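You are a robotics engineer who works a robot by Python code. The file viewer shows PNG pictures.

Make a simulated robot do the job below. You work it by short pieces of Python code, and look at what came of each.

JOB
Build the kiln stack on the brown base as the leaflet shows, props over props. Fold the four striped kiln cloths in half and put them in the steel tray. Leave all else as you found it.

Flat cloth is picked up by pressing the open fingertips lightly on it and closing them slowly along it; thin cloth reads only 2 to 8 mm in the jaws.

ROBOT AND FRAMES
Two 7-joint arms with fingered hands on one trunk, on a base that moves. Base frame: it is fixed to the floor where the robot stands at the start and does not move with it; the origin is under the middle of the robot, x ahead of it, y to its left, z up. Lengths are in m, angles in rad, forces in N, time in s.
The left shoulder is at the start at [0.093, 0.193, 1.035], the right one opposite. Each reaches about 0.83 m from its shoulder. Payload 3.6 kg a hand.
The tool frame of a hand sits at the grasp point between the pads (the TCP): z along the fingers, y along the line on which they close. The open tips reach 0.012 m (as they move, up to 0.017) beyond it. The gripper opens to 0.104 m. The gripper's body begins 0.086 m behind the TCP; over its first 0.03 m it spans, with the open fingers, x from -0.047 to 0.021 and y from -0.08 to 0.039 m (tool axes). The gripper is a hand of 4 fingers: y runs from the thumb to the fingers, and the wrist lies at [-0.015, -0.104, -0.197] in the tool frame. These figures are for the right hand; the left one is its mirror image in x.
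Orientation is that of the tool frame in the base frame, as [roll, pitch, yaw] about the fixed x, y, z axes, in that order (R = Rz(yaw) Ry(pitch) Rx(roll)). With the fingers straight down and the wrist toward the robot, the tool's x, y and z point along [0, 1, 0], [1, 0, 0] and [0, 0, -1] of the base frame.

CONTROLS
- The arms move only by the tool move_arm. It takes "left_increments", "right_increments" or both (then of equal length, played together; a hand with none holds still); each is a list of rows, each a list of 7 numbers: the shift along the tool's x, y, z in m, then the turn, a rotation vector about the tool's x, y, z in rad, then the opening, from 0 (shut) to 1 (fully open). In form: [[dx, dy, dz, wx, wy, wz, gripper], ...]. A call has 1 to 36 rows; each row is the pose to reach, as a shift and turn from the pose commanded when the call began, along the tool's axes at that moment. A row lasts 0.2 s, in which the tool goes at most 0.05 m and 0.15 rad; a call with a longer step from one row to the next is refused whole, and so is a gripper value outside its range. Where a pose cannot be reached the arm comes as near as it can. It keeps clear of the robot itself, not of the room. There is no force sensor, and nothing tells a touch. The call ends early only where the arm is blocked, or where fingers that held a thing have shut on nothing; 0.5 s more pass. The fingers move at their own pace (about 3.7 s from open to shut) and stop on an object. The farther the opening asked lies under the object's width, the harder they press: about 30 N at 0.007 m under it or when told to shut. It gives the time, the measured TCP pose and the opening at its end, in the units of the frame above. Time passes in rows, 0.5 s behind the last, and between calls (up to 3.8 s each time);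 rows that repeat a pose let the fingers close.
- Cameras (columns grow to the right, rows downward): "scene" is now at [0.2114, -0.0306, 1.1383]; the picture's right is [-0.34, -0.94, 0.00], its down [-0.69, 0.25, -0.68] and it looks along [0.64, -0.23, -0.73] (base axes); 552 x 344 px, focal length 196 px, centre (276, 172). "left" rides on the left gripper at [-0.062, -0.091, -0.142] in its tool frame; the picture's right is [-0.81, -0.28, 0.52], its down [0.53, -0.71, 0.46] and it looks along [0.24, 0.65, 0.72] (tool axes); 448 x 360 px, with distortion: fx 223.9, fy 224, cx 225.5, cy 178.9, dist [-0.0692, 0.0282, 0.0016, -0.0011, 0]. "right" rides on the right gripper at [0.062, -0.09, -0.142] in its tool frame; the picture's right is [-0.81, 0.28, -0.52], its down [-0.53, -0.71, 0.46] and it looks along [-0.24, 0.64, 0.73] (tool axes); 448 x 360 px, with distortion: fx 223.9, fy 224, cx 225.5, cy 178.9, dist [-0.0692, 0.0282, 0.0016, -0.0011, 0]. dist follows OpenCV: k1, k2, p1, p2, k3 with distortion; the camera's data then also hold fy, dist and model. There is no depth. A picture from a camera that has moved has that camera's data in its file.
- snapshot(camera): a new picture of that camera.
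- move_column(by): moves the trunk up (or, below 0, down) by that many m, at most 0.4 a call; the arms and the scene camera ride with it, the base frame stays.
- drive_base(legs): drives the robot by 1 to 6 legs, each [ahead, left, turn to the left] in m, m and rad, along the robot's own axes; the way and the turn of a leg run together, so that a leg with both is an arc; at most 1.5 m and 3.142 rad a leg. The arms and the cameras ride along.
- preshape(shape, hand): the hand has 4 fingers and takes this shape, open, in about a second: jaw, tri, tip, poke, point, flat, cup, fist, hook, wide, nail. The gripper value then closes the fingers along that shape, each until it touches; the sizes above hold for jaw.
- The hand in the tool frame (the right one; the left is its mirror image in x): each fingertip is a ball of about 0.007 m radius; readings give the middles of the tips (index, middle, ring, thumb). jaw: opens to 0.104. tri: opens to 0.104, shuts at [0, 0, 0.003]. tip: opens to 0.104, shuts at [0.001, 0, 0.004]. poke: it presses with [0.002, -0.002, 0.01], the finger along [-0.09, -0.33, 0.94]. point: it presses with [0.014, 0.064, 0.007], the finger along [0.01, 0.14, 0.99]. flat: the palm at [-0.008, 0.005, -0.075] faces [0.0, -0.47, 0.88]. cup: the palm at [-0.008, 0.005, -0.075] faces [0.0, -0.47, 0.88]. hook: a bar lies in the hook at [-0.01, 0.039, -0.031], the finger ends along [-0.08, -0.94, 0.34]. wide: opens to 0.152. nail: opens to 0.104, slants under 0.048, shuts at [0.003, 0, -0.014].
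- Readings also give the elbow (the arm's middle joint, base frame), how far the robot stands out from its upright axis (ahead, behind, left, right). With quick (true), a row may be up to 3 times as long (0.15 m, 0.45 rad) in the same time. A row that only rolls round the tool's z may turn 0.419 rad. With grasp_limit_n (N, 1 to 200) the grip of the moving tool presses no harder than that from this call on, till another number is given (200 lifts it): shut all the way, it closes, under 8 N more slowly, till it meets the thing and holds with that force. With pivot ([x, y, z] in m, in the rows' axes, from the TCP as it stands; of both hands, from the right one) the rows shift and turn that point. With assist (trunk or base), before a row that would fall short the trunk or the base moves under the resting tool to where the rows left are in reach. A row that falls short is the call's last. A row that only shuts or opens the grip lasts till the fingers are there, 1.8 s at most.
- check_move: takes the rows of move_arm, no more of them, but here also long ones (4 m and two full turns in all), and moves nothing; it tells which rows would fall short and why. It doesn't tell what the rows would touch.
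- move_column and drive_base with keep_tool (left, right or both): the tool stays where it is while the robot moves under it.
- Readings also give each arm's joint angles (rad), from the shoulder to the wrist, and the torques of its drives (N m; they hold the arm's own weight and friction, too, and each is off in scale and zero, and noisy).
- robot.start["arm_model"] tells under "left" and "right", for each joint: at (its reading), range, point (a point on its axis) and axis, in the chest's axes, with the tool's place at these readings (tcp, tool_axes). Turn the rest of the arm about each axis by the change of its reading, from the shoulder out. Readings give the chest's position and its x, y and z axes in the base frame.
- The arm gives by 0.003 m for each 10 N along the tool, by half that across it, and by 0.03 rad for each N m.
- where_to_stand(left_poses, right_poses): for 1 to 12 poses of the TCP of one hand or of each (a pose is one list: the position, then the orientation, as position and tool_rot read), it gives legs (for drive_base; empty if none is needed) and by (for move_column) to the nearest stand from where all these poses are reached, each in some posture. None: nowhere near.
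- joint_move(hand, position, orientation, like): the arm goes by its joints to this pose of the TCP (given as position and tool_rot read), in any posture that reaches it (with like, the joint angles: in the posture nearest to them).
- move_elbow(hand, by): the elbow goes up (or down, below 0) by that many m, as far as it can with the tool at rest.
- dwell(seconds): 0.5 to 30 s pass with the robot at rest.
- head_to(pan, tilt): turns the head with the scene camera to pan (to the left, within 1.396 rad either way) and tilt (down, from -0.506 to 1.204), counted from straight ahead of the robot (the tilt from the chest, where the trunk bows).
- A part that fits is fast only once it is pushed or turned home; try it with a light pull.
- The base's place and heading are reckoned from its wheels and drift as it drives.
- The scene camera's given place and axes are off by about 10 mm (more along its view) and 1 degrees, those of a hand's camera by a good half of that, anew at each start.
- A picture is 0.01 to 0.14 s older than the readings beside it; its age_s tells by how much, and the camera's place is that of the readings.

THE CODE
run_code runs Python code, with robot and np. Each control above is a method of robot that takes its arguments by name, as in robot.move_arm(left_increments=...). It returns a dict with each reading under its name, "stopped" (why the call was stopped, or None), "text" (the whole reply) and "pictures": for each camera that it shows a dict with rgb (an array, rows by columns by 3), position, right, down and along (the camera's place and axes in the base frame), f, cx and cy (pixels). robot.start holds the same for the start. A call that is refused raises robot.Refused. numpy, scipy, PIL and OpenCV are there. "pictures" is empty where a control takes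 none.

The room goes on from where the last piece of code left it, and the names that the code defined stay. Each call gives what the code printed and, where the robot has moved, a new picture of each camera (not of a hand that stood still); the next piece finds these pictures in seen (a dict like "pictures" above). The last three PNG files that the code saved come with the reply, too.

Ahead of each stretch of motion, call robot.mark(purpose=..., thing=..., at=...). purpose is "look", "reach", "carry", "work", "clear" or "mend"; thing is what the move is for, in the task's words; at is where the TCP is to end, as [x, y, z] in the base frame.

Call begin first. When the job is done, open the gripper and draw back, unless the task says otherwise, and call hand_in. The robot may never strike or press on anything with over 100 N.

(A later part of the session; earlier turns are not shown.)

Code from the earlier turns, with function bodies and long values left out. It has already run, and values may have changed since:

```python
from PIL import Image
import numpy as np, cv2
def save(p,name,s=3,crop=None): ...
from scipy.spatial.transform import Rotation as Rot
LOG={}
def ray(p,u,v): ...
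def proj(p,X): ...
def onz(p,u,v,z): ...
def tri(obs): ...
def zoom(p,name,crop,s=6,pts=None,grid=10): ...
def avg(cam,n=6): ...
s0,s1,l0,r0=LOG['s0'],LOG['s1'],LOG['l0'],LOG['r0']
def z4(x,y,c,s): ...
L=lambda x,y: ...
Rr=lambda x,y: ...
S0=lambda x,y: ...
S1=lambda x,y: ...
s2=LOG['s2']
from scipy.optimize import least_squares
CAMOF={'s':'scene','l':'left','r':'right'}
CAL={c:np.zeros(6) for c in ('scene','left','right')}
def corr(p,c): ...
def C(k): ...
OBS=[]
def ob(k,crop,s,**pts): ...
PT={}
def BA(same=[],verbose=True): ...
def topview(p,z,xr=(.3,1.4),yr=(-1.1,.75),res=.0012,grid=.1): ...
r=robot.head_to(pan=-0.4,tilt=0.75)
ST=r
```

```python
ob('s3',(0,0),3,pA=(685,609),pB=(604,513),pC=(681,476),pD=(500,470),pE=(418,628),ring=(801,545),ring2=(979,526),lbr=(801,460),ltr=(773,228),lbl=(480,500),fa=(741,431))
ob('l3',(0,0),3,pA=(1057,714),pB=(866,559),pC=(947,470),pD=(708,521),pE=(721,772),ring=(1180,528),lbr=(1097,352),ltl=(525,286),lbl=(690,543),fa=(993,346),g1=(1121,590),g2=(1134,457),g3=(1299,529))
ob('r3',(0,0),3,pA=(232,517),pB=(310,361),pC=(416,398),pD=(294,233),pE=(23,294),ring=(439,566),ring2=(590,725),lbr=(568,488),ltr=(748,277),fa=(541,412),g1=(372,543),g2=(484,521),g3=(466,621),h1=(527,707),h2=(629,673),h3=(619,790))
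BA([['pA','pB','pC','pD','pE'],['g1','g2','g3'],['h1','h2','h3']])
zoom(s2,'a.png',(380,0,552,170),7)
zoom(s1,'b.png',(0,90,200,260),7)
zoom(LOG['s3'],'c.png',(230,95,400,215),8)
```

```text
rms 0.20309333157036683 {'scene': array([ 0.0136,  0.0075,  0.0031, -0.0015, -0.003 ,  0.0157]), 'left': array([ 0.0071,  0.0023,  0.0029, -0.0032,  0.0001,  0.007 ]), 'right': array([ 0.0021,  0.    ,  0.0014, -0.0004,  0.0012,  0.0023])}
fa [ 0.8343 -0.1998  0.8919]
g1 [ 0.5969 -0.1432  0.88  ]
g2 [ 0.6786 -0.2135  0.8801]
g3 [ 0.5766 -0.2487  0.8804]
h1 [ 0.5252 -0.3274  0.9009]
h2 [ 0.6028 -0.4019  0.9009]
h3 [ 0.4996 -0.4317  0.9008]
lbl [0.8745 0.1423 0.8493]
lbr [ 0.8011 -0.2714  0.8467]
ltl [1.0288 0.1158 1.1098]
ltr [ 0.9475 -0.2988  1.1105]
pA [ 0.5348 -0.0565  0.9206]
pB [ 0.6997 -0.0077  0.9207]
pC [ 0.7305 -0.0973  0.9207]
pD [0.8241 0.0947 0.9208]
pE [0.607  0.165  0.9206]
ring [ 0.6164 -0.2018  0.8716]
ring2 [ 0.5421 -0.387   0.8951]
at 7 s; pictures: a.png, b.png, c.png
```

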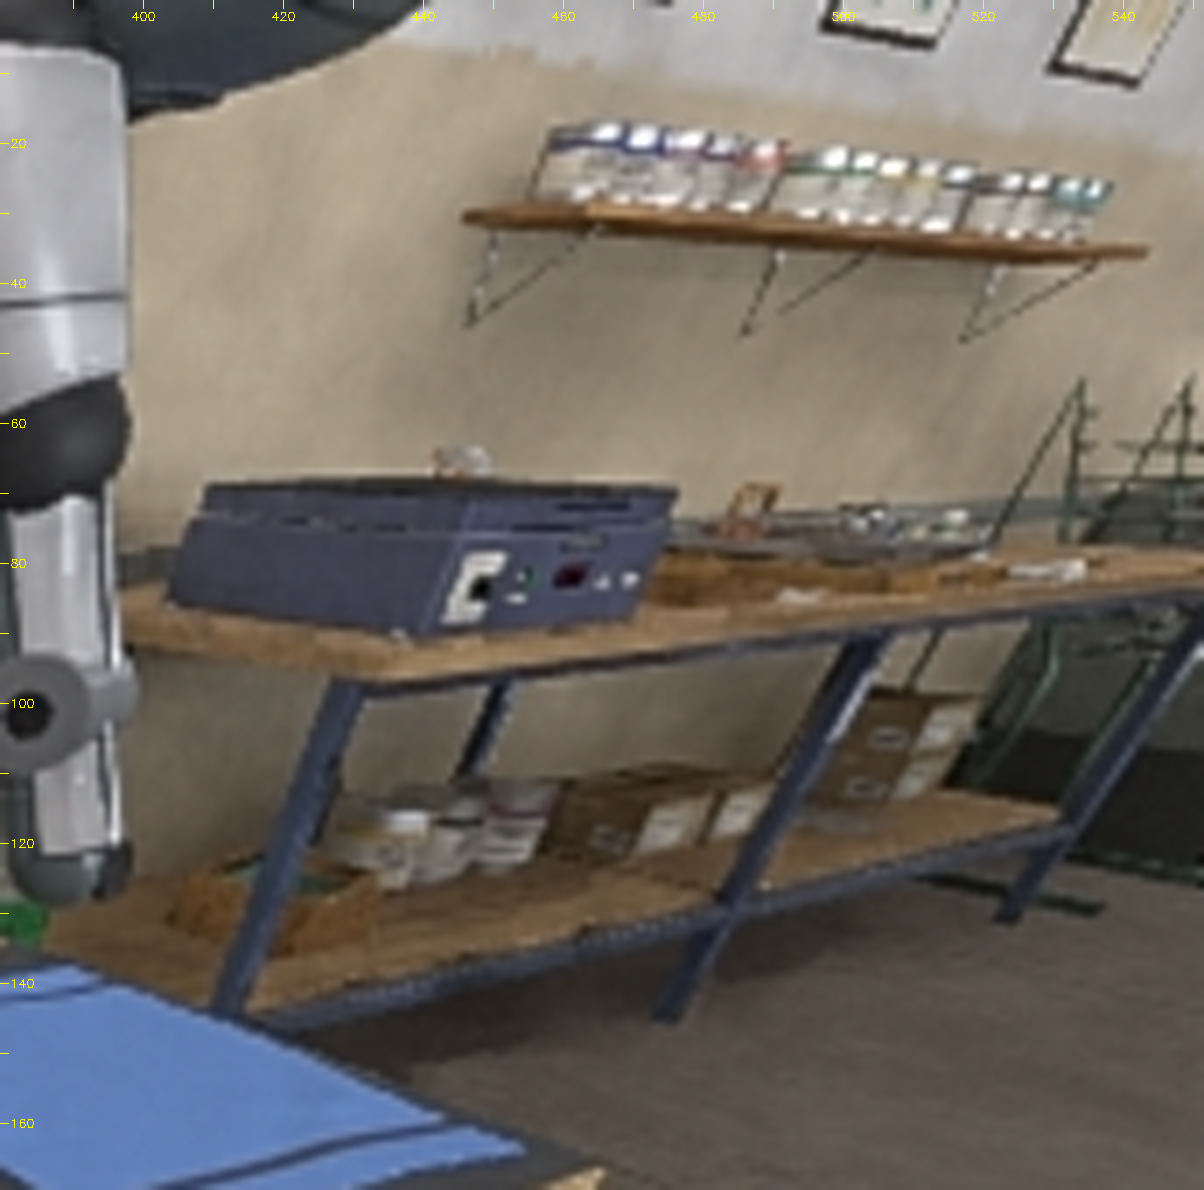

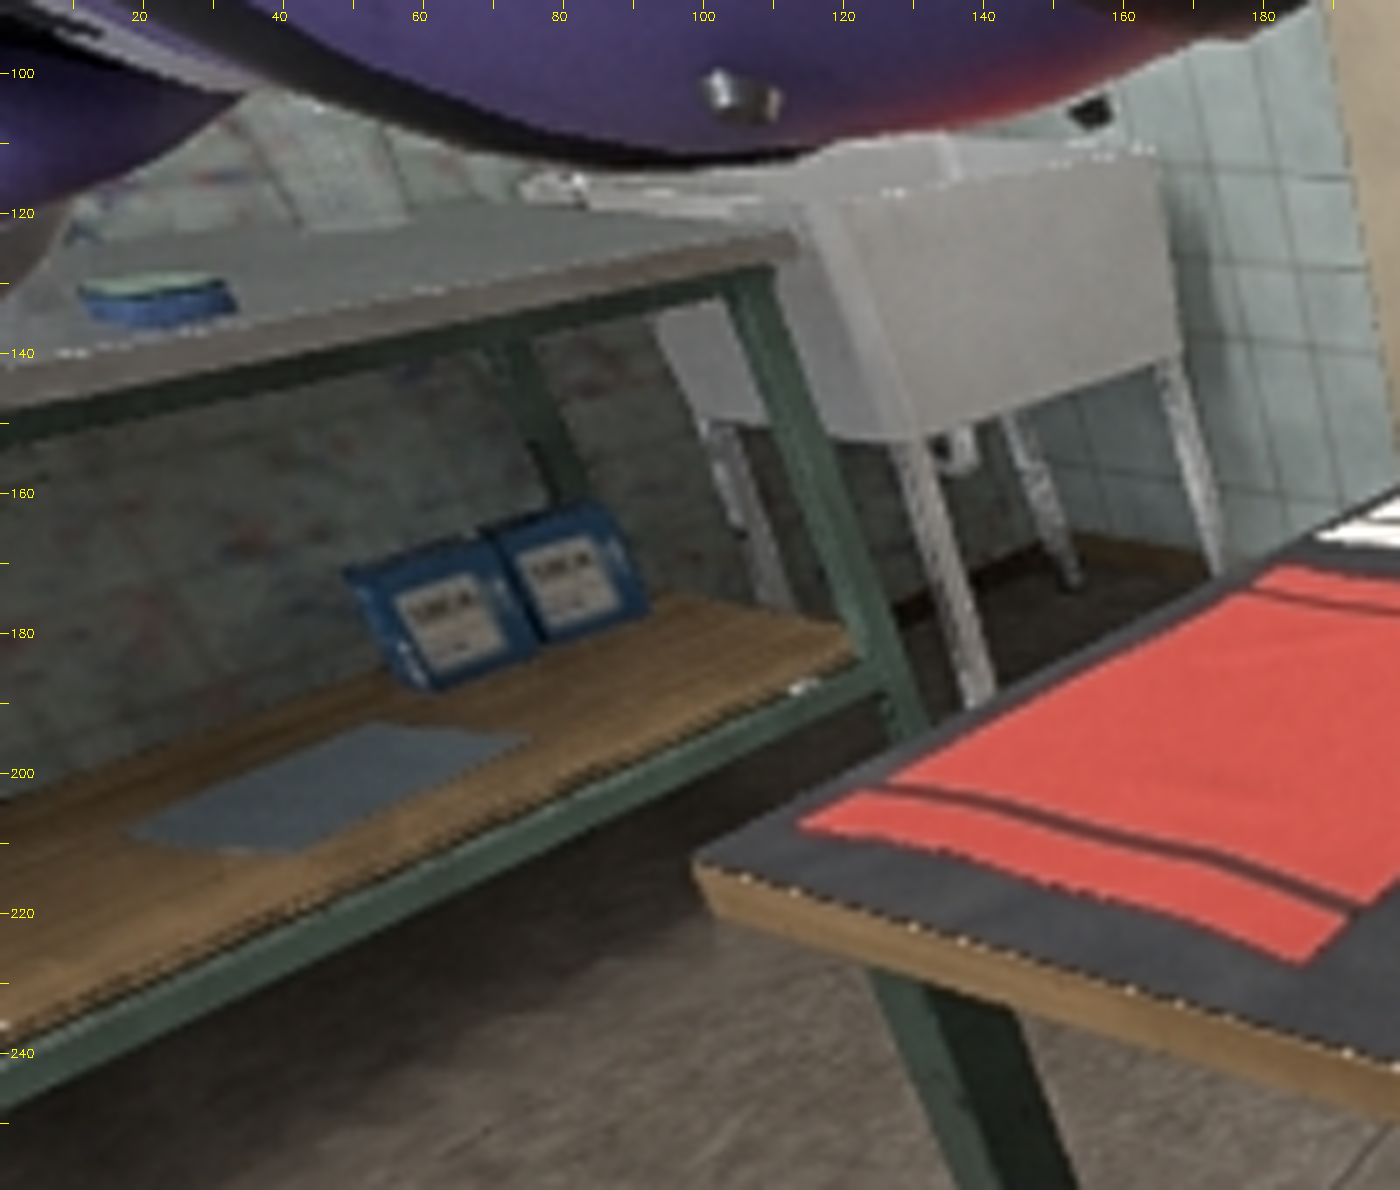

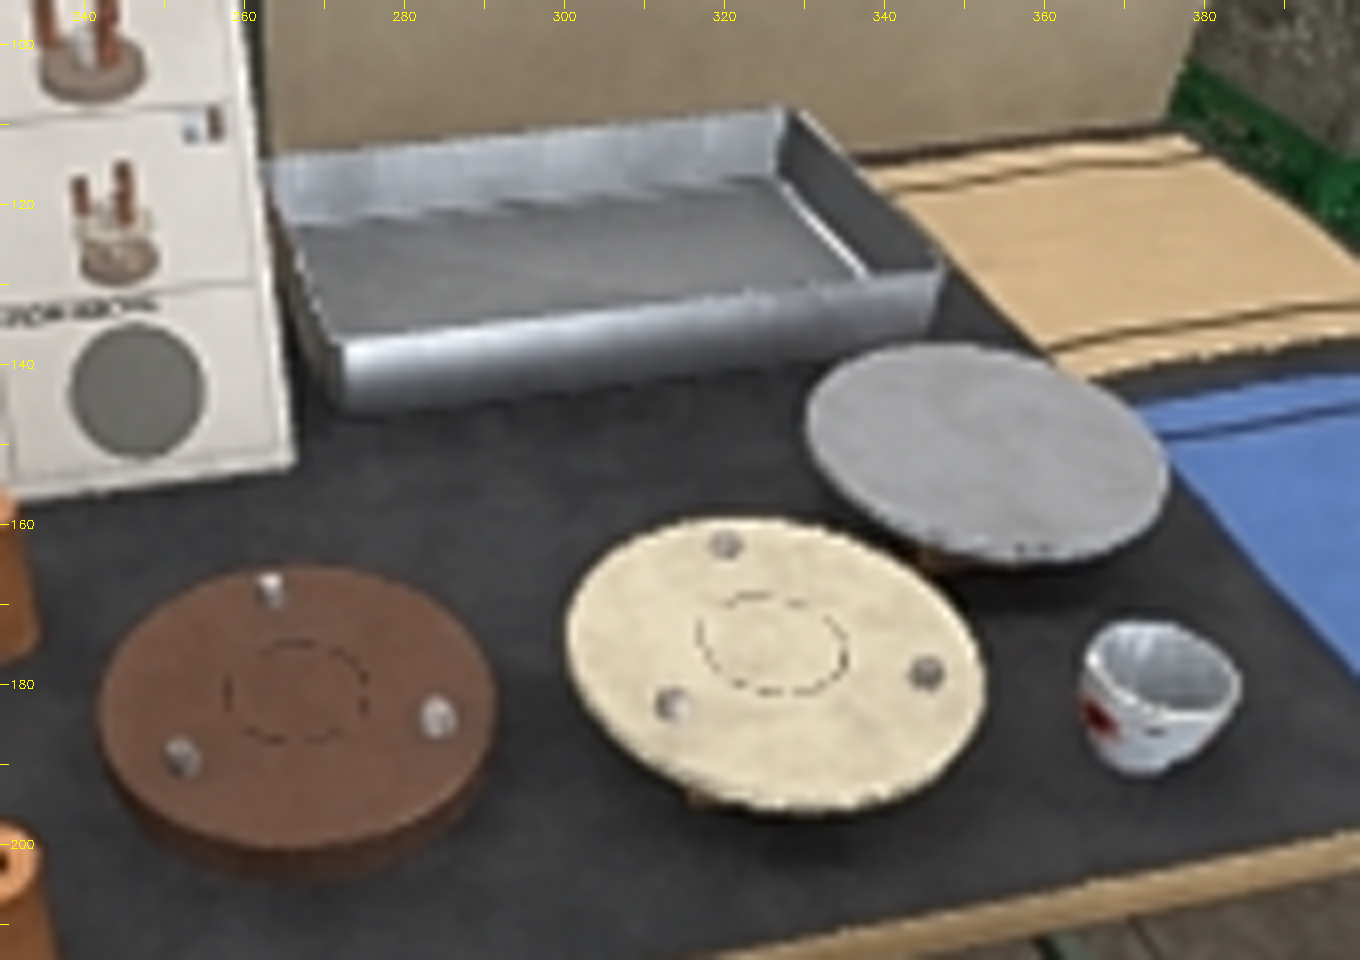

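```python
AM=robot.start['arm_model']
def fk(h,q,full=False):
    m=AM[h];R=np.eye(3);t=np.zeros(3);pts=[];ax=[]
    for i in range(7):
        a=np.array(m['axis'][i]);a=a/np.linalg.norm(a);p=np.array(m['point'][i])
        pts.append(R@p+t);ax.append(R@a)
        Ri=Rot.from_rotvec(a*(q[i]-m['at'][i])).as_matrix()
        t=t+R@(p-Ri@p);R=R@Ri
    T=np.array(m['tool_axes']).T;U,_,Vt=np.linalg.svd(T);T=U@Vt
    p=R@np.array(m['tcp'])+t
    return (p,R@T,np.array(pts),np.array(ax)) if full else (p,R@T)
def Rz(a): return Rot.from_euler('z',a).as_matrix()
def Ry(a): return Rot.from_euler('y',a).as_matrix()
def Rx(a): return Rot.from_euler('x',a).as_matrix()
def chest_at(x,y,hd,col):
    cx=np.interp(col,[-.26,0,.2,.273],[.11,.0754,.032,.01]);cz=1.047+col*.977;pit=np.interp(col,[-.26,0,.2,.273],[.85,.63,.376,.2])
    return np.array([x,y,0])+Rz(hd)@[cx,0,cz],Rz(hd)@Ry(pit)
def ik(h,p,R,ch,q0,it=60):
    cp,cR=ch;p=cR.T@(p-cp);R=cR.T@R;q=np.array(q0,float);rg=np.array(AM[h]['range']);mid=rg.mean(1);hw=(rg[:,1]-rg[:,0])/2
    for _ in range(it):
        pp,RR,pts,ax=fk(h,q,True)
        e=np.r_[p-pp,.25*Rot.from_matrix(R@RR.T).as_rotvec()]
        J=np.vstack([np.cross(ax,pp-pts).T,.25*ax.T])
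        Ji=J.T@np.linalg.inv(J@J.T+1e-4*np.eye(6))
        g=-((q-mid)/hw)**7*.15
        dq=Ji@e+(np.eye(7)-Ji@J)@g
        dq*=min(1,.3/np.abs(dq).max());q=np.clip(q+dq,rg[:,0]+.02,rg[:,1]-.02)
        if np.linalg.norm(e)<2e-4 and np.abs(dq).max()<3e-3: break
    return q,np.linalg.norm(e),cp+cR@pts[3]
TH=-0.187
TU=np.array([np.cos(TH),np.sin(TH),0]);TV=np.array([-np.sin(TH),np.cos(TH),0]);ZZ=np.array([0,0,1.])
def W(u,v,z): return u*TU+v*TV+z*ZZ
def UV(p): return np.array([p@TU,p@TV,p[2]])
RD=np.array([[0,1,0],[1,0,0],[0,0,-1.]]).T
def down(yaw=0,lean=0): return Rz(TH+yaw)@Ry(-lean)@RD      # lean>0: fingers point ahead
RU=np.array([[0,-1,0],[0,0,-1],[1,0,0.]]).T
def thumbup(yaw=0,dip=0,roll=0): return Rz(TH+yaw)@Ry(dip)@Rx(roll)@RU
s3=C('s3')
for n,(x,y) in dict(fl=(0,832),fm=(800,676),fr=(1440,549),br=(1143,331),bl=(262,421)).items(): print(n,UV(onz(s3,x/3-.5,y/3-.5,.846)))
print('grey',UV(onz(s3,230+987/8-.5,95+449/8-.5,.895)),'cup2',UV(onz(s3,230+1163/8-.5,95+668/8-.5,.895)),'cup1',UV(tri([(C('l3'),854/3-.5,513/3-.5),(C('r3'),359/3-.5,350/3-.5)])[0]))
for n in PT: print(n,UV(PT[n]))
```

```text
fl [0.4899 0.5895 0.846 ]
fm [ 0.4913 -0.0524  0.846 ]
fr [ 0.4961 -0.831   0.846 ]
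br [ 1.1061 -0.8475  0.846 ]
bl [1.1134 0.6706 0.846 ]
grey [ 0.7124 -0.4377  0.895 ] cup2 [ 0.5565 -0.4313  0.895 ] cup1 [0.7553 0.1232 0.8914]
fa [ 0.8569 -0.0412  0.8919]
g1 [ 0.6131 -0.0298  0.88  ]
g2 [ 0.7065 -0.0837  0.8801]
g3 [ 0.6128 -0.1371  0.8804]
h1 [ 0.5769 -0.224   0.9009]
h2 [ 0.667  -0.2828  0.9009]
h3 [ 0.5712 -0.3313  0.9008]
lbl [0.8328 0.3024 0.8493]
lbr [ 0.8376 -0.1178  0.8467]
ltl [0.9894 0.3051 1.1098]
ltr [ 0.9865 -0.1174  1.1105]
pA [0.5359 0.0439 0.9206]
pB [0.6889 0.1226 0.9207]
pC [0.7358 0.0402 0.9207]
pD [0.7921 0.2462 0.9208]
pE [0.5657 0.275  0.9206]
ring [ 0.6432 -0.0837  0.8716]
ring2 [ 0.6046 -0.2795  0.8951]
at 7 s; pictures: none, as the robot has not moved
```

```python
def eul(R): return Rot.from_matrix(R).as_euler('xyz')
def toR(e): return Rot.from_euler('xyz',e).as_matrix()
def P6(p,R): return [float(x) for x in np.r_[p,eul(R)]]
def slerp(R0,R1,s): return R0@Rot.from_rotvec(s*Rot.from_matrix(R0.T@R1).as_rotvec()).as_matrix()
qR=ST['right_joint angles'];qL=ST['left_joint angles']
for u0,v0,col in [(.15,-.08,.2),(.12,-.08,.2),(.15,-.08,.1),(.12,-.15,.2)]:
    b=W(u0,v0,0);ch=chest_at(b[0],b[1],TH,col);print('---',u0,v0,col)
    for n,p,R in [('cup2',W(.556,-.431,.88),down()),('ring',W(.643,-.084,.91),down()),('up',W(.643,-.084,1.05),down())]:
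        q,e,el=ik('right',p,R,ch,qR);print(n,q.round(2),round(e,4),UV(el).round(2))
    for yaw in (-.5,0,.5):
      q=np.array(qR);q[6]=-2.3
      for n,p,R in [('cream',W(.543,-.28,.89),thumbup(yaw,.25)),('cream put',W(.58,-.084,.955),thumbup(yaw,0)),('grey',W(.65,-.438,.89),thumbup(yaw,.25)),('grey put',W(.58,-.084,1.04),thumbup(yaw,0))]:
        q,e,el=ik('right',p,R,ch,q);print(yaw,n,q.round(2),round(e,4),UV(el).round(2))
    for n,p,R in [('pD',W(.792,.246,.905),down()),('pA',W(.536,.044,.905),down()),('g3',W(.613,-.137,.935),down()),('g3up',W(.613,-.137,1.05),down()),('g2up',W(.707,-.084,1.05),down())]:
        q,e,el=ik('left',p,R,ch,qL);print(n,q.round(2),round(e,4),UV(el).round(2))
```

```text
--- 0.15 -0.08 0.2
cup2 [ 0.53  1.51 -0.69  2.13  0.62 -0.71  1.02] 0.0 [ 0.23 -0.58  1.2 ]
ring [-1.13  2.55  1.09  1.93  0.74 -1.22  1.86] 0.1195 [ 0.47 -0.43  1.24]
up [-0.91  2.55  1.29  2.    1.08 -1.33  1.66] 0.077 [ 0.47 -0.42  1.3 ]
-0.5 cream [-1.13  2.55  0.72  2.32  0.54 -1.56 -0.5 ] 0.0503 [ 0.47 -0.43  1.23]
-0.5 cream put [-1.13  2.55  1.02  2.14  1.   -1.99 -0.1 ] 0.3556 [ 0.47 -0.43  1.24]
-0.5 grey [-0.92  2.3   0.46  2.    0.46 -0.97 -0.86] 0.0 [ 0.42 -0.5   1.27]
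-0.5 grey put [-1.1   2.55  1.16  2.2   1.17 -1.99 -0.2 ] 0.3216 [ 0.47 -0.43  1.25]
0 cream [-1.09  2.42  0.47  2.43  0.07 -1.28 -0.85] 0.0001 [ 0.45 -0.47  1.23]
0 cream put [-1.13  2.55  0.95  2.36  0.38 -1.92 -0.72] 0.2539 [ 0.47 -0.43  1.24]
0 grey [-0.78  2.09  0.28  1.99  0.09 -0.55 -1.15] 0.0 [ 0.36 -0.54  1.27]
0 grey put [-1.13  2.55  1.14  2.44  0.6  -1.92 -0.83] 0.2008 [ 0.47 -0.43  1.24]
0.5 cream [ 0.55  1.32 -0.92  2.36  0.35 -0.75 -2.32] 0.0 [ 0.24 -0.57  1.14]
0.5 cream put [ 1.    0.69 -1.34  2.35 -0.01 -1.24 -2.08] 0.0 [ 0.36 -0.45  1.03]
0.5 grey [ 1.58  1.42 -1.81  1.79  1.48 -0.32 -2.98] 0.0808 [ 0.27 -0.58  1.2 ]
0.5 grey put [ 1.55  0.7  -1.6   2.49  0.26 -1.4  -1.8 ] 0.0067 [ 0.44 -0.45  1.14]
pD [ 1.44  0.83 -1.13  1.21  0.99 -0.89  0.42] 0.0001 [0.41 0.33 1.13]
pA [ 1.3   0.92 -1.43  2.4   0.39 -1.52  1.46] 0.0 [0.37 0.34 1.11]
g3 [ 1.65  0.27 -1.6   1.88  0.62 -1.59  1.62] 0.0 [0.5  0.17 1.14]
g3up [ 2.08  0.27 -1.66  1.94  1.03 -1.55  1.71] 0.0 [0.51 0.17 1.27]
g2up [ 1.9   0.38 -1.47  1.69  0.91 -1.49  1.31] 0.0 [0.5  0.2  1.22]
--- 0.12 -0.08 0.2
cup2 [ 0.42  1.32 -0.42  2.03  0.73 -0.84  0.77] 0.0 [ 0.2  -0.57  1.15]
ring [-1.13  2.55  1.1   1.83  0.78 -1.16  1.79] 0.1314 [ 0.44 -0.43  1.24]
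up [-0.93  2.55  1.29  1.88  1.09 -1.29  1.58] 0.0887 [ 0.44 -0.42  1.3 ]
-0.5 cream [-1.13  2.55  0.75  2.24  0.57 -1.49 -0.59] 0.0407 [ 0.44 -0.43  1.23]
-0.5 cream put [-1.13  2.55  1.04  2.08  0.93 -1.99 -0.26] 0.3484 [ 0.44 -0.43  1.24]
-0.5 grey [-0.95  2.34  0.51  1.89  0.54 -0.91 -0.93] 0.0 [ 0.4  -0.49  1.27]
-0.5 grey put [-1.11  2.55  1.17  2.13  1.08 -1.99 -0.37] 0.3095 [ 0.44 -0.43  1.25]
0 cream [-1.06  2.42  0.51  2.36  0.13 -1.19 -0.9 ] 0.0001 [ 0.42 -0.47  1.24]
0 cream put [-1.13  2.55  0.97  2.27  0.36 -1.78 -0.82] 0.2309 [ 0.44 -0.43  1.24]
0 grey [-0.83  2.16  0.34  1.89  0.16 -0.49 -1.15] 0.0 [ 0.35 -0.53  1.27]
0 grey put [-1.13  2.55  1.16  2.35  0.56 -1.8  -0.95] 0.1775 [ 0.44 -0.43  1.24]
0.5 cream [ 0.74  1.28 -1.04  2.28  0.45 -0.74 -2.38] 0.0 [ 0.23 -0.56  1.13]
0.5 cream put [ 1.1   0.69 -1.36  2.27  0.06 -1.18 -2.06] 0.0 [ 0.35 -0.45  1.04]
0.5 grey [ 1.45  1.35 -1.62  1.69  1.55 -0.38 -2.98] 0.1008 [ 0.26 -0.57  1.19]
0.5 grey put [ 1.48  0.71 -1.48  2.41  0.31 -1.33 -1.92] 0.0 [ 0.4  -0.45  1.12]
pD [ 1.49  0.72 -1.13  1.01  1.04 -0.87  0.29] 0.0 [0.4  0.3  1.13]
pA [ 1.32  0.89 -1.39  2.31  0.43 -1.47  1.4 ] 0.0001 [0.35 0.34 1.11]
g3 [ 1.59  0.26 -1.5   1.78  0.58 -1.57  1.48] 0.0 [0.46 0.16 1.13]
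g3up [ 2.03  0.26 -1.62  1.83  0.99 -1.53  1.6 ] 0.0 [0.48 0.17 1.26]
g2up [ 1.84  0.33 -1.39  1.56  0.87 -1.47  1.19] 0.0 [0.47 0.19 1.21]
--- 0.15 -0.08 0.1
cup2 [ 0.84  1.81 -0.7   2.32  0.91 -0.7   1.01] 0.0 [ 0.22 -0.58  1.2 ]
ring [-0.9   2.55  1.29  2.07  0.95 -1.39  1.74] 0.0747 [ 0.49 -0.42  1.17]
up [-0.6   2.55  1.43  1.99  1.33 -1.44  1.56] 0.0628 [ 0.47 -0.42  1.25]
-0.5 cream [-0.86  2.54  0.89  2.49  0.79 -1.69 -0.57] 0.034 [ 0.49 -0.43  1.17]
-0.5 cream put [-0.95  2.55  1.2   2.25  1.24 -1.99 -0.12] 0.3212 [ 0.49 -0.43  1.16]
-0.5 grey [-0.53  2.04  0.57  2.24  0.68 -1.14 -1.22] 0.0 [ 0.37 -0.54  1.19]
-0.5 grey put [-0.69  2.55  1.34  2.27  1.43 -1.99 -0.28] 0.2841 [ 0.48 -0.42  1.23]
0 cream [-0.6   2.19  0.49  2.49  0.33 -1.33 -1.08] 0.1264 [ 0.41 -0.52  1.2 ]
0 cream put [-1.03  2.55  1.19  2.49  0.65 -1.99 -0.79] 0.2068 [ 0.49 -0.43  1.13]
0 grey [-0.36  1.64  0.48  2.23  0.75 -0.81 -2.07] 0.0 [ 0.26 -0.58  1.14]
0 grey put [-0.72  2.55  1.36  2.49  0.99 -1.87 -0.81] 0.1871 [ 0.48 -0.42  1.22]
0.5 cream [-0.31  1.5   0.32  2.49  0.64 -0.86 -2.35] 0.0832 [ 0.23 -0.58  1.11]
0.5 cream put [-0.93  2.55  1.06  2.49  0.3  -1.35 -1.33] 0.0543 [ 0.49 -0.43  1.16]
0.5 grey [-0.43  1.49  0.65  2.01  1.5  -0.66 -2.98] 0.0799 [ 0.23 -0.58  1.11]
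0.5 grey put [-0.67  2.5   1.26  2.49  0.7  -1.28 -1.39] 0.0712 [ 0.47 -0.44  1.23]
pD [ 1.64  0.93 -1.01  1.44  1.02 -1.14  0.44] 0.0 [0.41 0.35 1.06]
pA [ 1.92  0.95 -1.57  2.49  0.77 -1.62  1.62] 0.0438 [0.42 0.35 1.1 ]
g3 [ 2.18  0.26 -1.68  2.01  0.99 -1.58  1.78] 0.0 [0.53 0.17 1.16]
g3up [ 2.43  0.27 -1.55  1.94  1.29 -1.62  1.66] 0.0 [0.51 0.17 1.24]
g2up [ 2.29  0.38 -1.48  1.72  1.16 -1.55  1.32] 0.0 [0.51 0.2  1.2 ]
--- 0.12 -0.15 0.2
cup2 [-0.74  2.08  0.4   2.15  0.35 -0.7   1.77] 0.0 [ 0.33 -0.61  1.28]
ring [-1.13  2.55  1.15  1.79  0.8  -1.27  1.87] 0.2293 [ 0.44 -0.5   1.24]
up [-0.97  2.55  1.35  1.82  1.08 -1.38  1.67] 0.1863 [ 0.44 -0.49  1.29]
-0.5 cream [-1.13  2.55  0.88  2.19  0.69 -1.61 -0.51] 0.1394 [ 0.44 -0.5   1.23]
-0.5 cream put [-1.13  2.55  1.07  1.99  1.11 -1.99 -0.06] 0.4499 [ 0.44 -0.5   1.24]
-0.5 grey [-1.04  2.47  0.66  1.92  0.61 -1.07 -0.89] 0.0001 [ 0.43 -0.52  1.25]
-0.5 grey put [-1.13  2.55  1.2   2.03  1.24 -1.99 -0.16] 0.4168 [ 0.44 -0.5   1.24]
0 cream [-1.13  2.55  0.71  2.32  0.29 -1.35 -0.89] 0.043 [ 0.44 -0.5   1.23]
0 cream put [-1.13  2.55  1.03  2.25  0.52 -1.98 -0.65] 0.3621 [ 0.44 -0.5   1.24]
0 grey [-0.91  2.29  0.45  1.98  0.23 -0.68 -1.11] 0.0 [ 0.38 -0.57  1.27]
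0 grey put [-1.13  2.55  1.2   2.3   0.7  -1.96 -0.77] 0.3132 [ 0.44 -0.5   1.24]
0.5 cream [-1.03  2.39  0.49  2.32 -0.04 -0.84 -1.22] 0.0001 [ 0.41 -0.55  1.25]
0.5 cream put [-1.13  2.55  0.95  2.24  0.12 -1.3  -1.19] 0.1805 [ 0.44 -0.5   1.24]
0.5 grey [-0.87  2.12  0.42  1.82  0.09 -0.14 -1.54] 0.0 [ 0.34 -0.6   1.26]
0.5 grey put [-1.12  2.55  1.14  2.33  0.37 -1.31 -1.34] 0.1215 [ 0.44 -0.5   1.24]
pD [ 1.5   0.73 -1.07  0.79  1.21 -0.83 -0.01] 0.0 [0.4  0.23 1.14]
pA [ 1.22  1.13 -1.28  2.32  0.48 -1.28  1.28] 0.0 [0.3  0.31 1.14]
g3 [ 1.52  0.47 -1.43  1.93  0.56 -1.54  1.4 ] 0.0001 [0.44 0.16 1.12]
g3up [ 1.99  0.49 -1.58  1.99  0.97 -1.52  1.52] 0.0 [0.46 0.16 1.25]
g2up [ 1.79  0.52 -1.32  1.67  0.87 -1.46  1.1 ] 0.0 [0.45 0.17 1.2 ]
at 7 s; pictures: none, as the robot has not moved
```

```python
good=np.array([1.1,.9,-1.2,2.0,.6,-1.,1.])
for u0,v0,col in [(.13,-.08,.2),(.13,-.04,.2)]:
    b=W(u0,v0,0);ch=chest_at(b[0],b[1],TH,col);print('---',u0,v0,col)
    for n,p,R in [('cup2 hov',W(.556,-.431,.98),down()),('cup2',W(.556,-.431,.88),down()),('ring',W(.643,-.084,.91),down()),('up',W(.643,-.084,1.05),down())]:
        q,e,el=ik('right',p,R,ch,good);print(n,q.round(2),round(e,4),UV(el).round(2))
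    for yaw in (-.5,-.25,0,.3):
      for n,p,R in [('cream',W(.543,-.28,.89),thumbup(yaw,.25)),('cream put',W(.58,-.084,.955),thumbup(yaw,0)),('grey',W(.65,-.438,.89),thumbup(yaw,.25)),('grey put',W(.58,-.084,1.04),thumbup(yaw,0))]:
        q=good.copy();q[6]=-2.1
        q,e,el=ik('right',p,R,ch,q);print(yaw,n,q.round(2),round(e,4),UV(el).round(2))
    for yaw in (1.,1.5,2.1):
      for n,p,R in [('cream put',W(.643+.03,-.084-.052,.955),thumbup(yaw,0)),('grey put',W(.643,-.14,1.04),thumbup(yaw,0))]:
        q=good.copy();q[6]=-2.1
        q,e,el=ik('right',p,R,ch,q);print(yaw,n,q.round(2),round(e,4),UV(el).round(2))
print(robot.where_to_stand(right_poses=[P6(W(.543,-.28,.89),thumbup(-.3,.25)),P6(W(.58,-.084,.955),thumbup(-.3,0)),P6(W(.65,-.438,.89),thumbup(-.3,.25)),P6(W(.556,-.431,.88),down())],left_poses=[P6(W(.792,.246,.905),down()),P6(W(.613,-.137,1.05),down()),P6(W(.707,-.084,1.05),down())])['text'])
```

```text
--- 0.13 -0.08 0.2
cup2 hov [ 1.19  1.59 -1.03  2.19  0.99 -0.89  0.82] 0.0001 [ 0.2  -0.59  1.23]
cup2 [ 1.    1.47 -1.12  2.06  0.67 -0.72  0.99] 0.0 [ 0.22 -0.58  1.2 ]
ring [ 1.32  0.38 -1.23  1.81  0.41 -1.54  1.21] 0.0 [ 0.43 -0.36  1.07]
up [ 1.95  0.45 -1.53  1.9   0.94 -1.53  1.45] 0.0 [ 0.47 -0.38  1.24]
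-0.5 cream [ 0.91  0.74 -1.22  2.26  0.08 -1.83 -1.45] 0.0002 [ 0.32 -0.46  1.03]
-0.5 cream put [ 0.56 -0.2  -0.9   1.81 -0.92 -1.77 -2.07] 0.0 [ 0.25 -0.19  0.94]
-0.5 grey [ 1.03  1.05 -1.08  1.92  0.38 -1.27 -1.67] 0.0 [ 0.3  -0.53  1.1 ]
-0.5 grey put [ 0.64 -0.33 -0.86  1.94 -0.99 -1.9  -2.31] 0.0001 [ 0.27 -0.15  0.96]
-0.25 cream [ 0.89  0.9  -1.24  2.34  0.08 -1.6  -1.59] 0.0 [ 0.3  -0.5   1.05]
-0.25 cream put [ 0.62  0.01 -1.    2.   -0.67 -1.74 -2.12] 0.0 [ 0.27 -0.25  0.94]
-0.25 grey [ 1.01  1.18 -1.11  1.95  0.43 -1.01 -1.86] 0.0 [ 0.28 -0.55  1.13]
-0.25 grey put [ 0.63 -0.17 -0.89  2.13 -0.78 -1.86 -2.43] 0.0001 [ 0.28 -0.2   0.95]
0 cream [ 0.88  1.06 -1.25  2.38  0.11 -1.32 -1.76] 0.0001 [ 0.27 -0.53  1.08]
0 cream put [ 0.94  0.33 -1.3   2.15 -0.26 -1.74 -1.88] 0.0 [ 0.35 -0.35  0.98]
0 grey [ 1.03  1.29 -1.16  1.92  0.56 -0.74 -2.13] 0.0001 [ 0.26 -0.56  1.15]
0 grey put [ 1.43  0.33 -1.49  2.29  0.17 -1.97 -1.58] 0.0001 [ 0.45 -0.35  1.09]
0.3 cream [ 0.89  1.24 -1.26  2.36  0.22 -0.95 -2.01] 0.0001 [ 0.25 -0.56  1.13]
0.3 cream put [ 1.04  0.56 -1.37  2.27 -0.09 -1.45 -1.95] 0.0 [ 0.36 -0.41  1.02]
0.3 grey [ 1.47  1.36 -1.68  1.82  0.94 -0.41 -2.62] 0.0001 [ 0.26 -0.57  1.19]
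0.3 grey put [ 1.39  0.55 -1.44  2.42  0.2  -1.65 -1.81] 0.0 [ 0.42 -0.41  1.09]
1.0 cream put [ 2.    0.81 -2.23  1.83  0.49 -0.05 -2.17] 0.0001 [ 0.41 -0.48  1.23]
1.0 grey put [ 2.26  0.93 -2.28  2.08  1.09 -0.18 -2.66] 0.0002 [ 0.38 -0.51  1.28]
1.5 cream put [ 0.94  0.6  -0.55  1.52  1.58 -1.3  -2.98] 0.3229 [ 0.34 -0.44  1.02]
1.5 grey put [ 0.97  0.64 -0.43  1.74  1.59 -1.43 -2.98] 0.2651 [ 0.35 -0.45  1.04]
2.1 cream put [ 1.24  0.42 -0.6   0.98  1.63 -1.87 -2.98] 0.4719 [ 0.42 -0.38  1.06]
2.1 grey put [ 1.23  0.43 -0.44  1.23  1.66 -1.99 -2.98] 0.4076 [ 0.42 -0.39  1.07]
--- 0.13 -0.04 0.2
cup2 hov [ 1.17  1.66 -1.03  2.1   1.11 -0.78  0.67] 0.0 [ 0.19 -0.55  1.25]
cup2 [ 1.    1.53 -1.14  1.98  0.78 -0.6   0.86] 0.0001 [ 0.21 -0.54  1.21]
ring [ 1.31  0.5  -1.21  1.87  0.44 -1.5   1.19] 0.0 [ 0.42 -0.36  1.07]
up [ 1.91  0.57 -1.49  1.96  0.93 -1.52  1.39] 0.0 [ 0.46 -0.38  1.23]
-0.5 cream [ 0.89  0.88 -1.18  2.29  0.12 -1.72 -1.45] 0.0001 [ 0.3  -0.46  1.05]
-0.5 cream put [ 0.51 -0.13 -0.83  1.94 -0.9  -1.73 -2.14] 0.0 [ 0.24 -0.17  0.93]
-0.5 grey [ 1.02  1.14 -1.07  1.88  0.42 -1.16 -1.71] 0.0 [ 0.28 -0.5   1.12]
-0.5 grey put [ 0.59 -0.27 -0.79  2.06 -0.98 -1.87 -2.4 ] 0.0001 [ 0.26 -0.13  0.95]
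-0.25 cream [ 0.86  1.04 -1.2   2.36  0.12 -1.47 -1.59] 0.0 [ 0.27 -0.49  1.08]
-0.25 cream put [ 0.63  0.15 -0.98  2.11 -0.59 -1.75 -2.1 ] 0.0 [ 0.28 -0.26  0.94]
-0.25 grey [ 1.    1.26 -1.11  1.89  0.49 -0.89 -1.91] 0.0 [ 0.26 -0.52  1.14]
-0.25 grey put [ 0.66 -0.04 -0.86  2.25 -0.66 -1.91 -2.41] 0.0001 [ 0.29 -0.2   0.94]
0 cream [ 0.85  1.2  -1.22  2.38  0.14 -1.17 -1.75] 0.0001 [ 0.25 -0.51  1.12]
0 cream put [ 1.01  0.48 -1.36  2.24 -0.19 -1.71 -1.79] 0.0002 [ 0.36 -0.35  1.01]
0 grey [ 1.03  1.35 -1.17  1.85  0.66 -0.63 -2.23] 0.0 [ 0.25 -0.53  1.17]
0 grey put [ 1.23  0.44 -1.31  2.39  0.04 -1.94 -1.79] 0.0001 [ 0.41 -0.34  1.05]
0.3 cream [ 0.87  1.36 -1.24  2.33  0.24 -0.79 -2.02] 0.0002 [ 0.23 -0.53  1.16]
0.3 cream put [ 1.01  0.7  -1.33  2.33 -0.06 -1.36 -1.95] 0.0 [ 0.34 -0.41  1.03]
0.3 grey [ 1.55  1.4  -1.76  1.72  1.24 -0.34 -2.93] 0.0003 [ 0.25 -0.54  1.2 ]
0.3 grey put [ 1.29  0.69 -1.33  2.49  0.2  -1.57 -1.9 ] 0.0001 [ 0.39 -0.41  1.08]
1.0 cream put [ 1.61  1.01 -1.73  1.83  1.56 -0.29 -2.98] 0.1271 [ 0.36 -0.48  1.17]
1.0 grey put [ 1.92  1.14 -1.86  2.06  1.52 -0.38 -2.98] 0.0751 [ 0.34 -0.5   1.22]
1.5 cream put [ 0.89  0.61 -0.42  1.5   1.59 -1.39 -2.98] 0.3401 [ 0.33 -0.4   1.02]
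1.5 grey put [ 0.91  0.64 -0.28  1.72  1.6  -1.54 -2.98] 0.2831 [ 0.33 -0.41  1.03]
2.1 cream put [ 1.24  0.48 -0.58  0.96  1.64 -1.92 -2.98] 0.4864 [ 0.41 -0.36  1.07]
2.1 grey put [ 1.24  0.47 -0.4   1.12  1.7  -1.99 -2.98] 0.4291 [ 0.41 -0.36  1.07]
legs: [[0.225, 0.0, 0.0], [0.0, 0.0, -0.262]]
by: 0.0
at 7 s; pictures: scene
```

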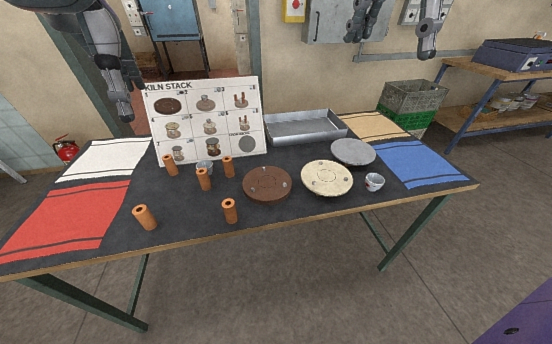

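```python
S=dict(ST)
def upd(r):
    for k,v in r.items():
        if k!='pictures': S[k]=v
    return r
def leg_to(x,y,hd):
    x0,y0,h0=S['robot x, y, heading'];d=Rz(-h0)[:2,:2]@[x-x0,y-y0];a=hd-h0
    if abs(a)<1e-4: return [float(d[0]),float(d[1]),0.]
    V=np.array([[np.sin(a),-(1-np.cos(a))],[1-np.cos(a),np.sin(a)]])/a
    v=np.linalg.solve(V,d);return [float(v[0]),float(v[1]),float(a)]
def brief(hs=('left','right')):
    print('t',S['time_s'],'stopped',S.get('stopped'),'base',S['robot x, y, heading'],'chest',S['chest position'])
    for h in hs: print(h,'UV',UV(np.array(S[h+'_position'])),'rot',S[h+'_tool_rot'],'w',S[h+'_width'],'q',S[h+'_joint angles'],'elbow',UV(np.array(S[h+'_elbow'])).round(2))
b=W(.14,-.02,0);leg=leg_to(b[0],b[1],TH);print(leg)
robot.mark(purpose="reach",thing="stand before the brown base",at=[.46,-.39,1.30])
r=upd(robot.drive_base(legs=[leg]));print(r['text'])
upd(robot.head_to(pan=-0.15,tilt=0.8))
STAND={k:0 for k in LOG};CUR=[1];META={}
def shot(k,n=4):
    LOG[k]=avg(CAMOF[k[0]],n);STAND[k]=CUR[0];META[k]=dict(S);return LOG[k]
shot('s4');shot('l4');shot('r4')
zoom(C('s4'),'a.png',(0,0,552,344),3,grid=20,pts=list(PT.values()))
```

```text
[0.135640153031507, -0.030980551653715938, -0.191]
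time_s: 9.0
left_position: [0.6311, -0.1037, 1.2411]
left_tool_rot: [-3.14, 0.002, 1.377]
left_width: 0.1036
left_shape: jaw
left_fingertips: [[-0.0057, 0.0586, 0.0032], [0.0113, 0.0587, 0.0038], [0.0285, 0.0597, -0.0006], [0.0005, -0.0591, 0.0016]]
left_joint angles: [2.04, 0.389, -1.007, 1.773, 1.107, -1.96, 1.145]
left_joint torques: [13.1, 0.88, 4.18, -0.8, -0.44, 0.33, 0.1]
left_elbow: [0.528, 0.172, 1.279]
right_position: [0.4571, -0.3929, 1.3051]
right_tool_rot: [3.14, -0.002, 1.379]
right_width: 0.1036
right_shape: jaw
right_fingertips: [[0.0055, 0.0575, 0.0032], [-0.0112, 0.0586, 0.0039], [-0.0287, 0.0593, 0.0], [-0.0003, -0.0587, 0.0017]]
right_joint angles: [0.532, 2.149, 0.463, 2.03, 1.997, -1.271, 0.665]
right_joint torques: [4.74, 8.36, 4.0, -4.13, -0.31, 0.63, 0.09]
right_elbow: [0.095, -0.492, 1.418]
trunk travel left (down, up): [-0.463, 0.073]
robot x, y, heading: [0.1306, -0.045, -0.189]
stands out: [0.58, 0.26, 0.36, 0.52]
chest position: [0.1645, -0.0501, 1.2425]
chest axes: [[0.9132, -0.1786, -0.3663], [0.1918, 0.9814, -0.0003], [0.3595, -0.07, 0.9305]]
head pan, tilt: [-0.401, 0.749]
at 10 s; pictures: scene, right, left, a.png
```

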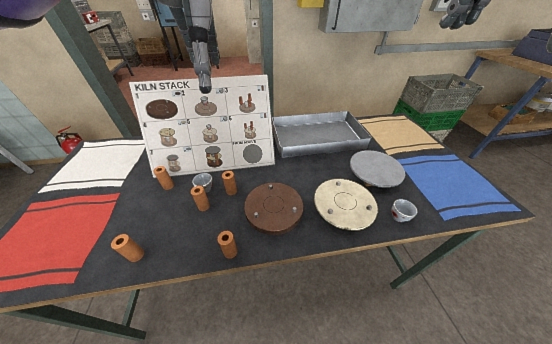

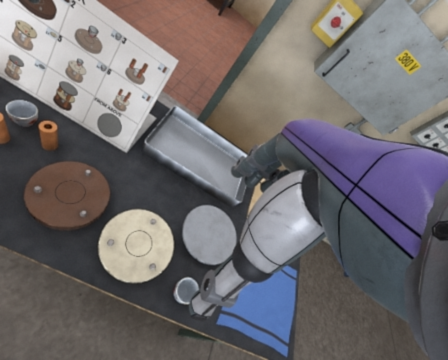

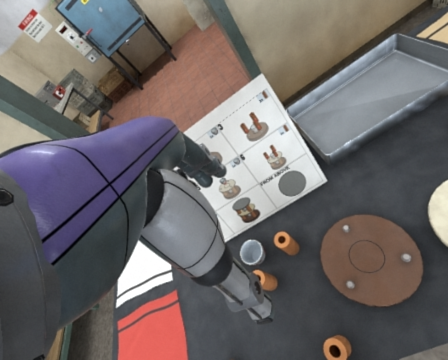

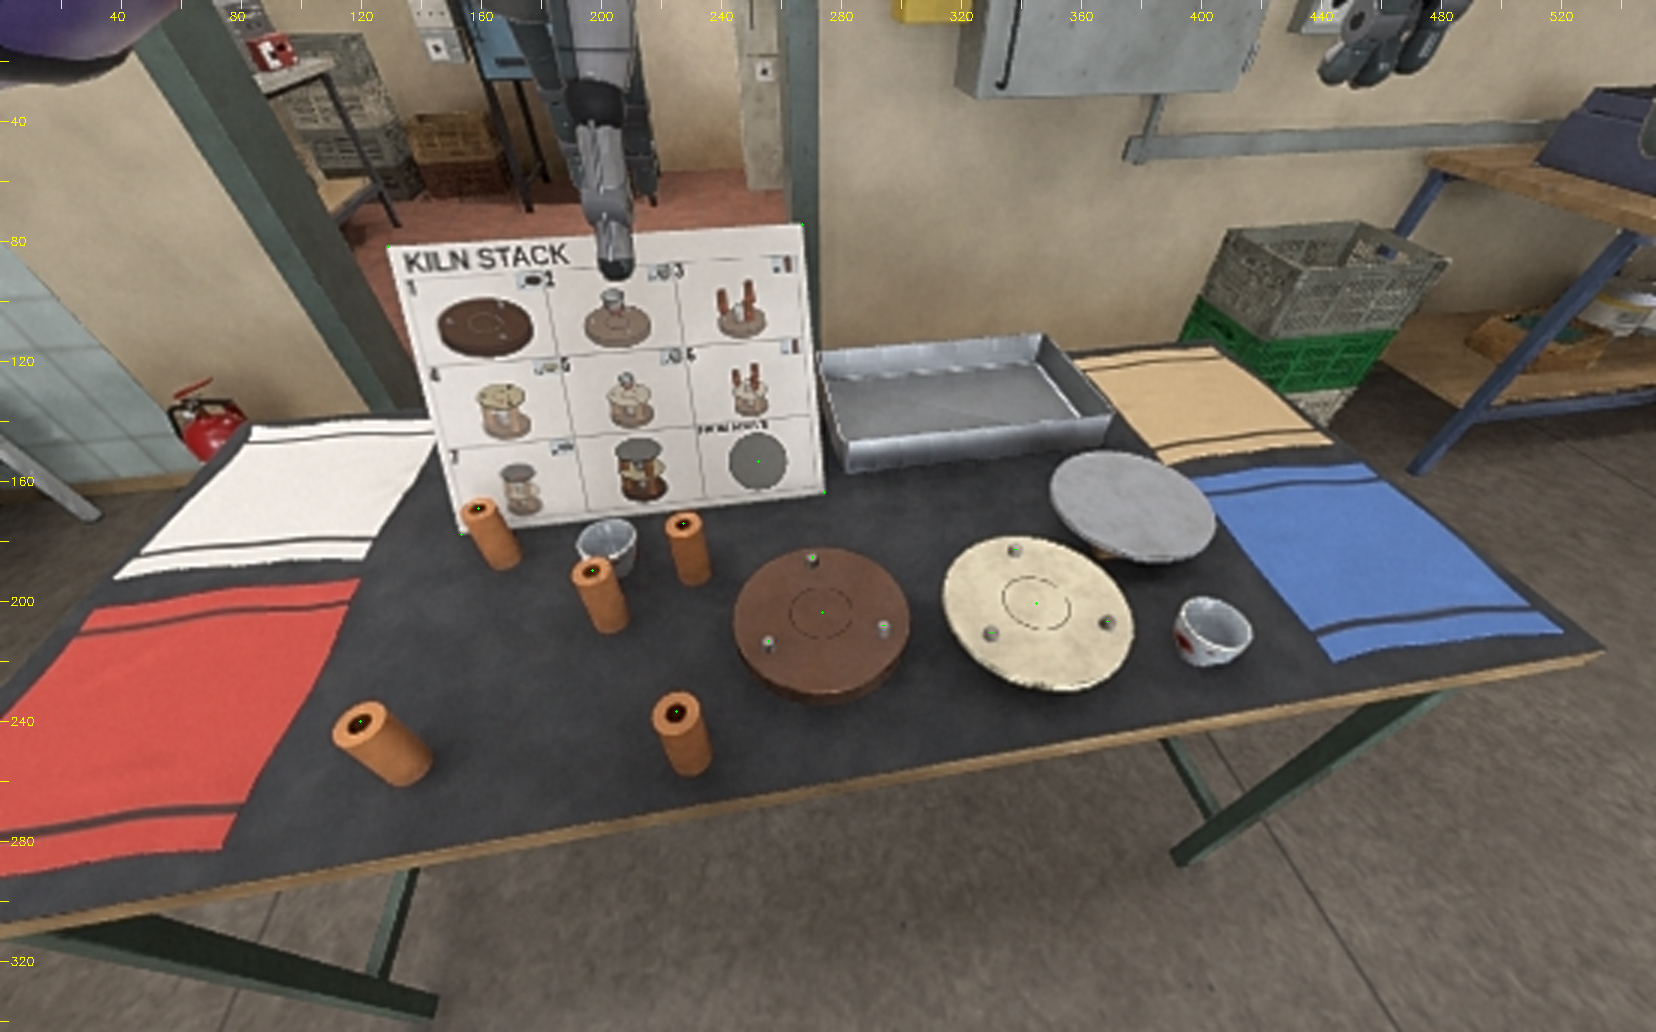

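```python
robot.mark(purpose="look",thing="sixth prop",at=S['left_position'])
upd(robot.head_to(pan=1.3,tilt=0.6));shot('s5')
upd(robot.head_to(pan=-1.3,tilt=0.6));shot('s6')
zoom(C('s5'),'a.png',(0,0,552,344),3,grid=20)
zoom(C('s6'),'b.png',(0,0,552,344),3,grid=20)
zoom(C('l4'),'c.png',(190,65,340,245),7)
```

```text
at 15 s; pictures: scene, a.png, b.png, c.png
```

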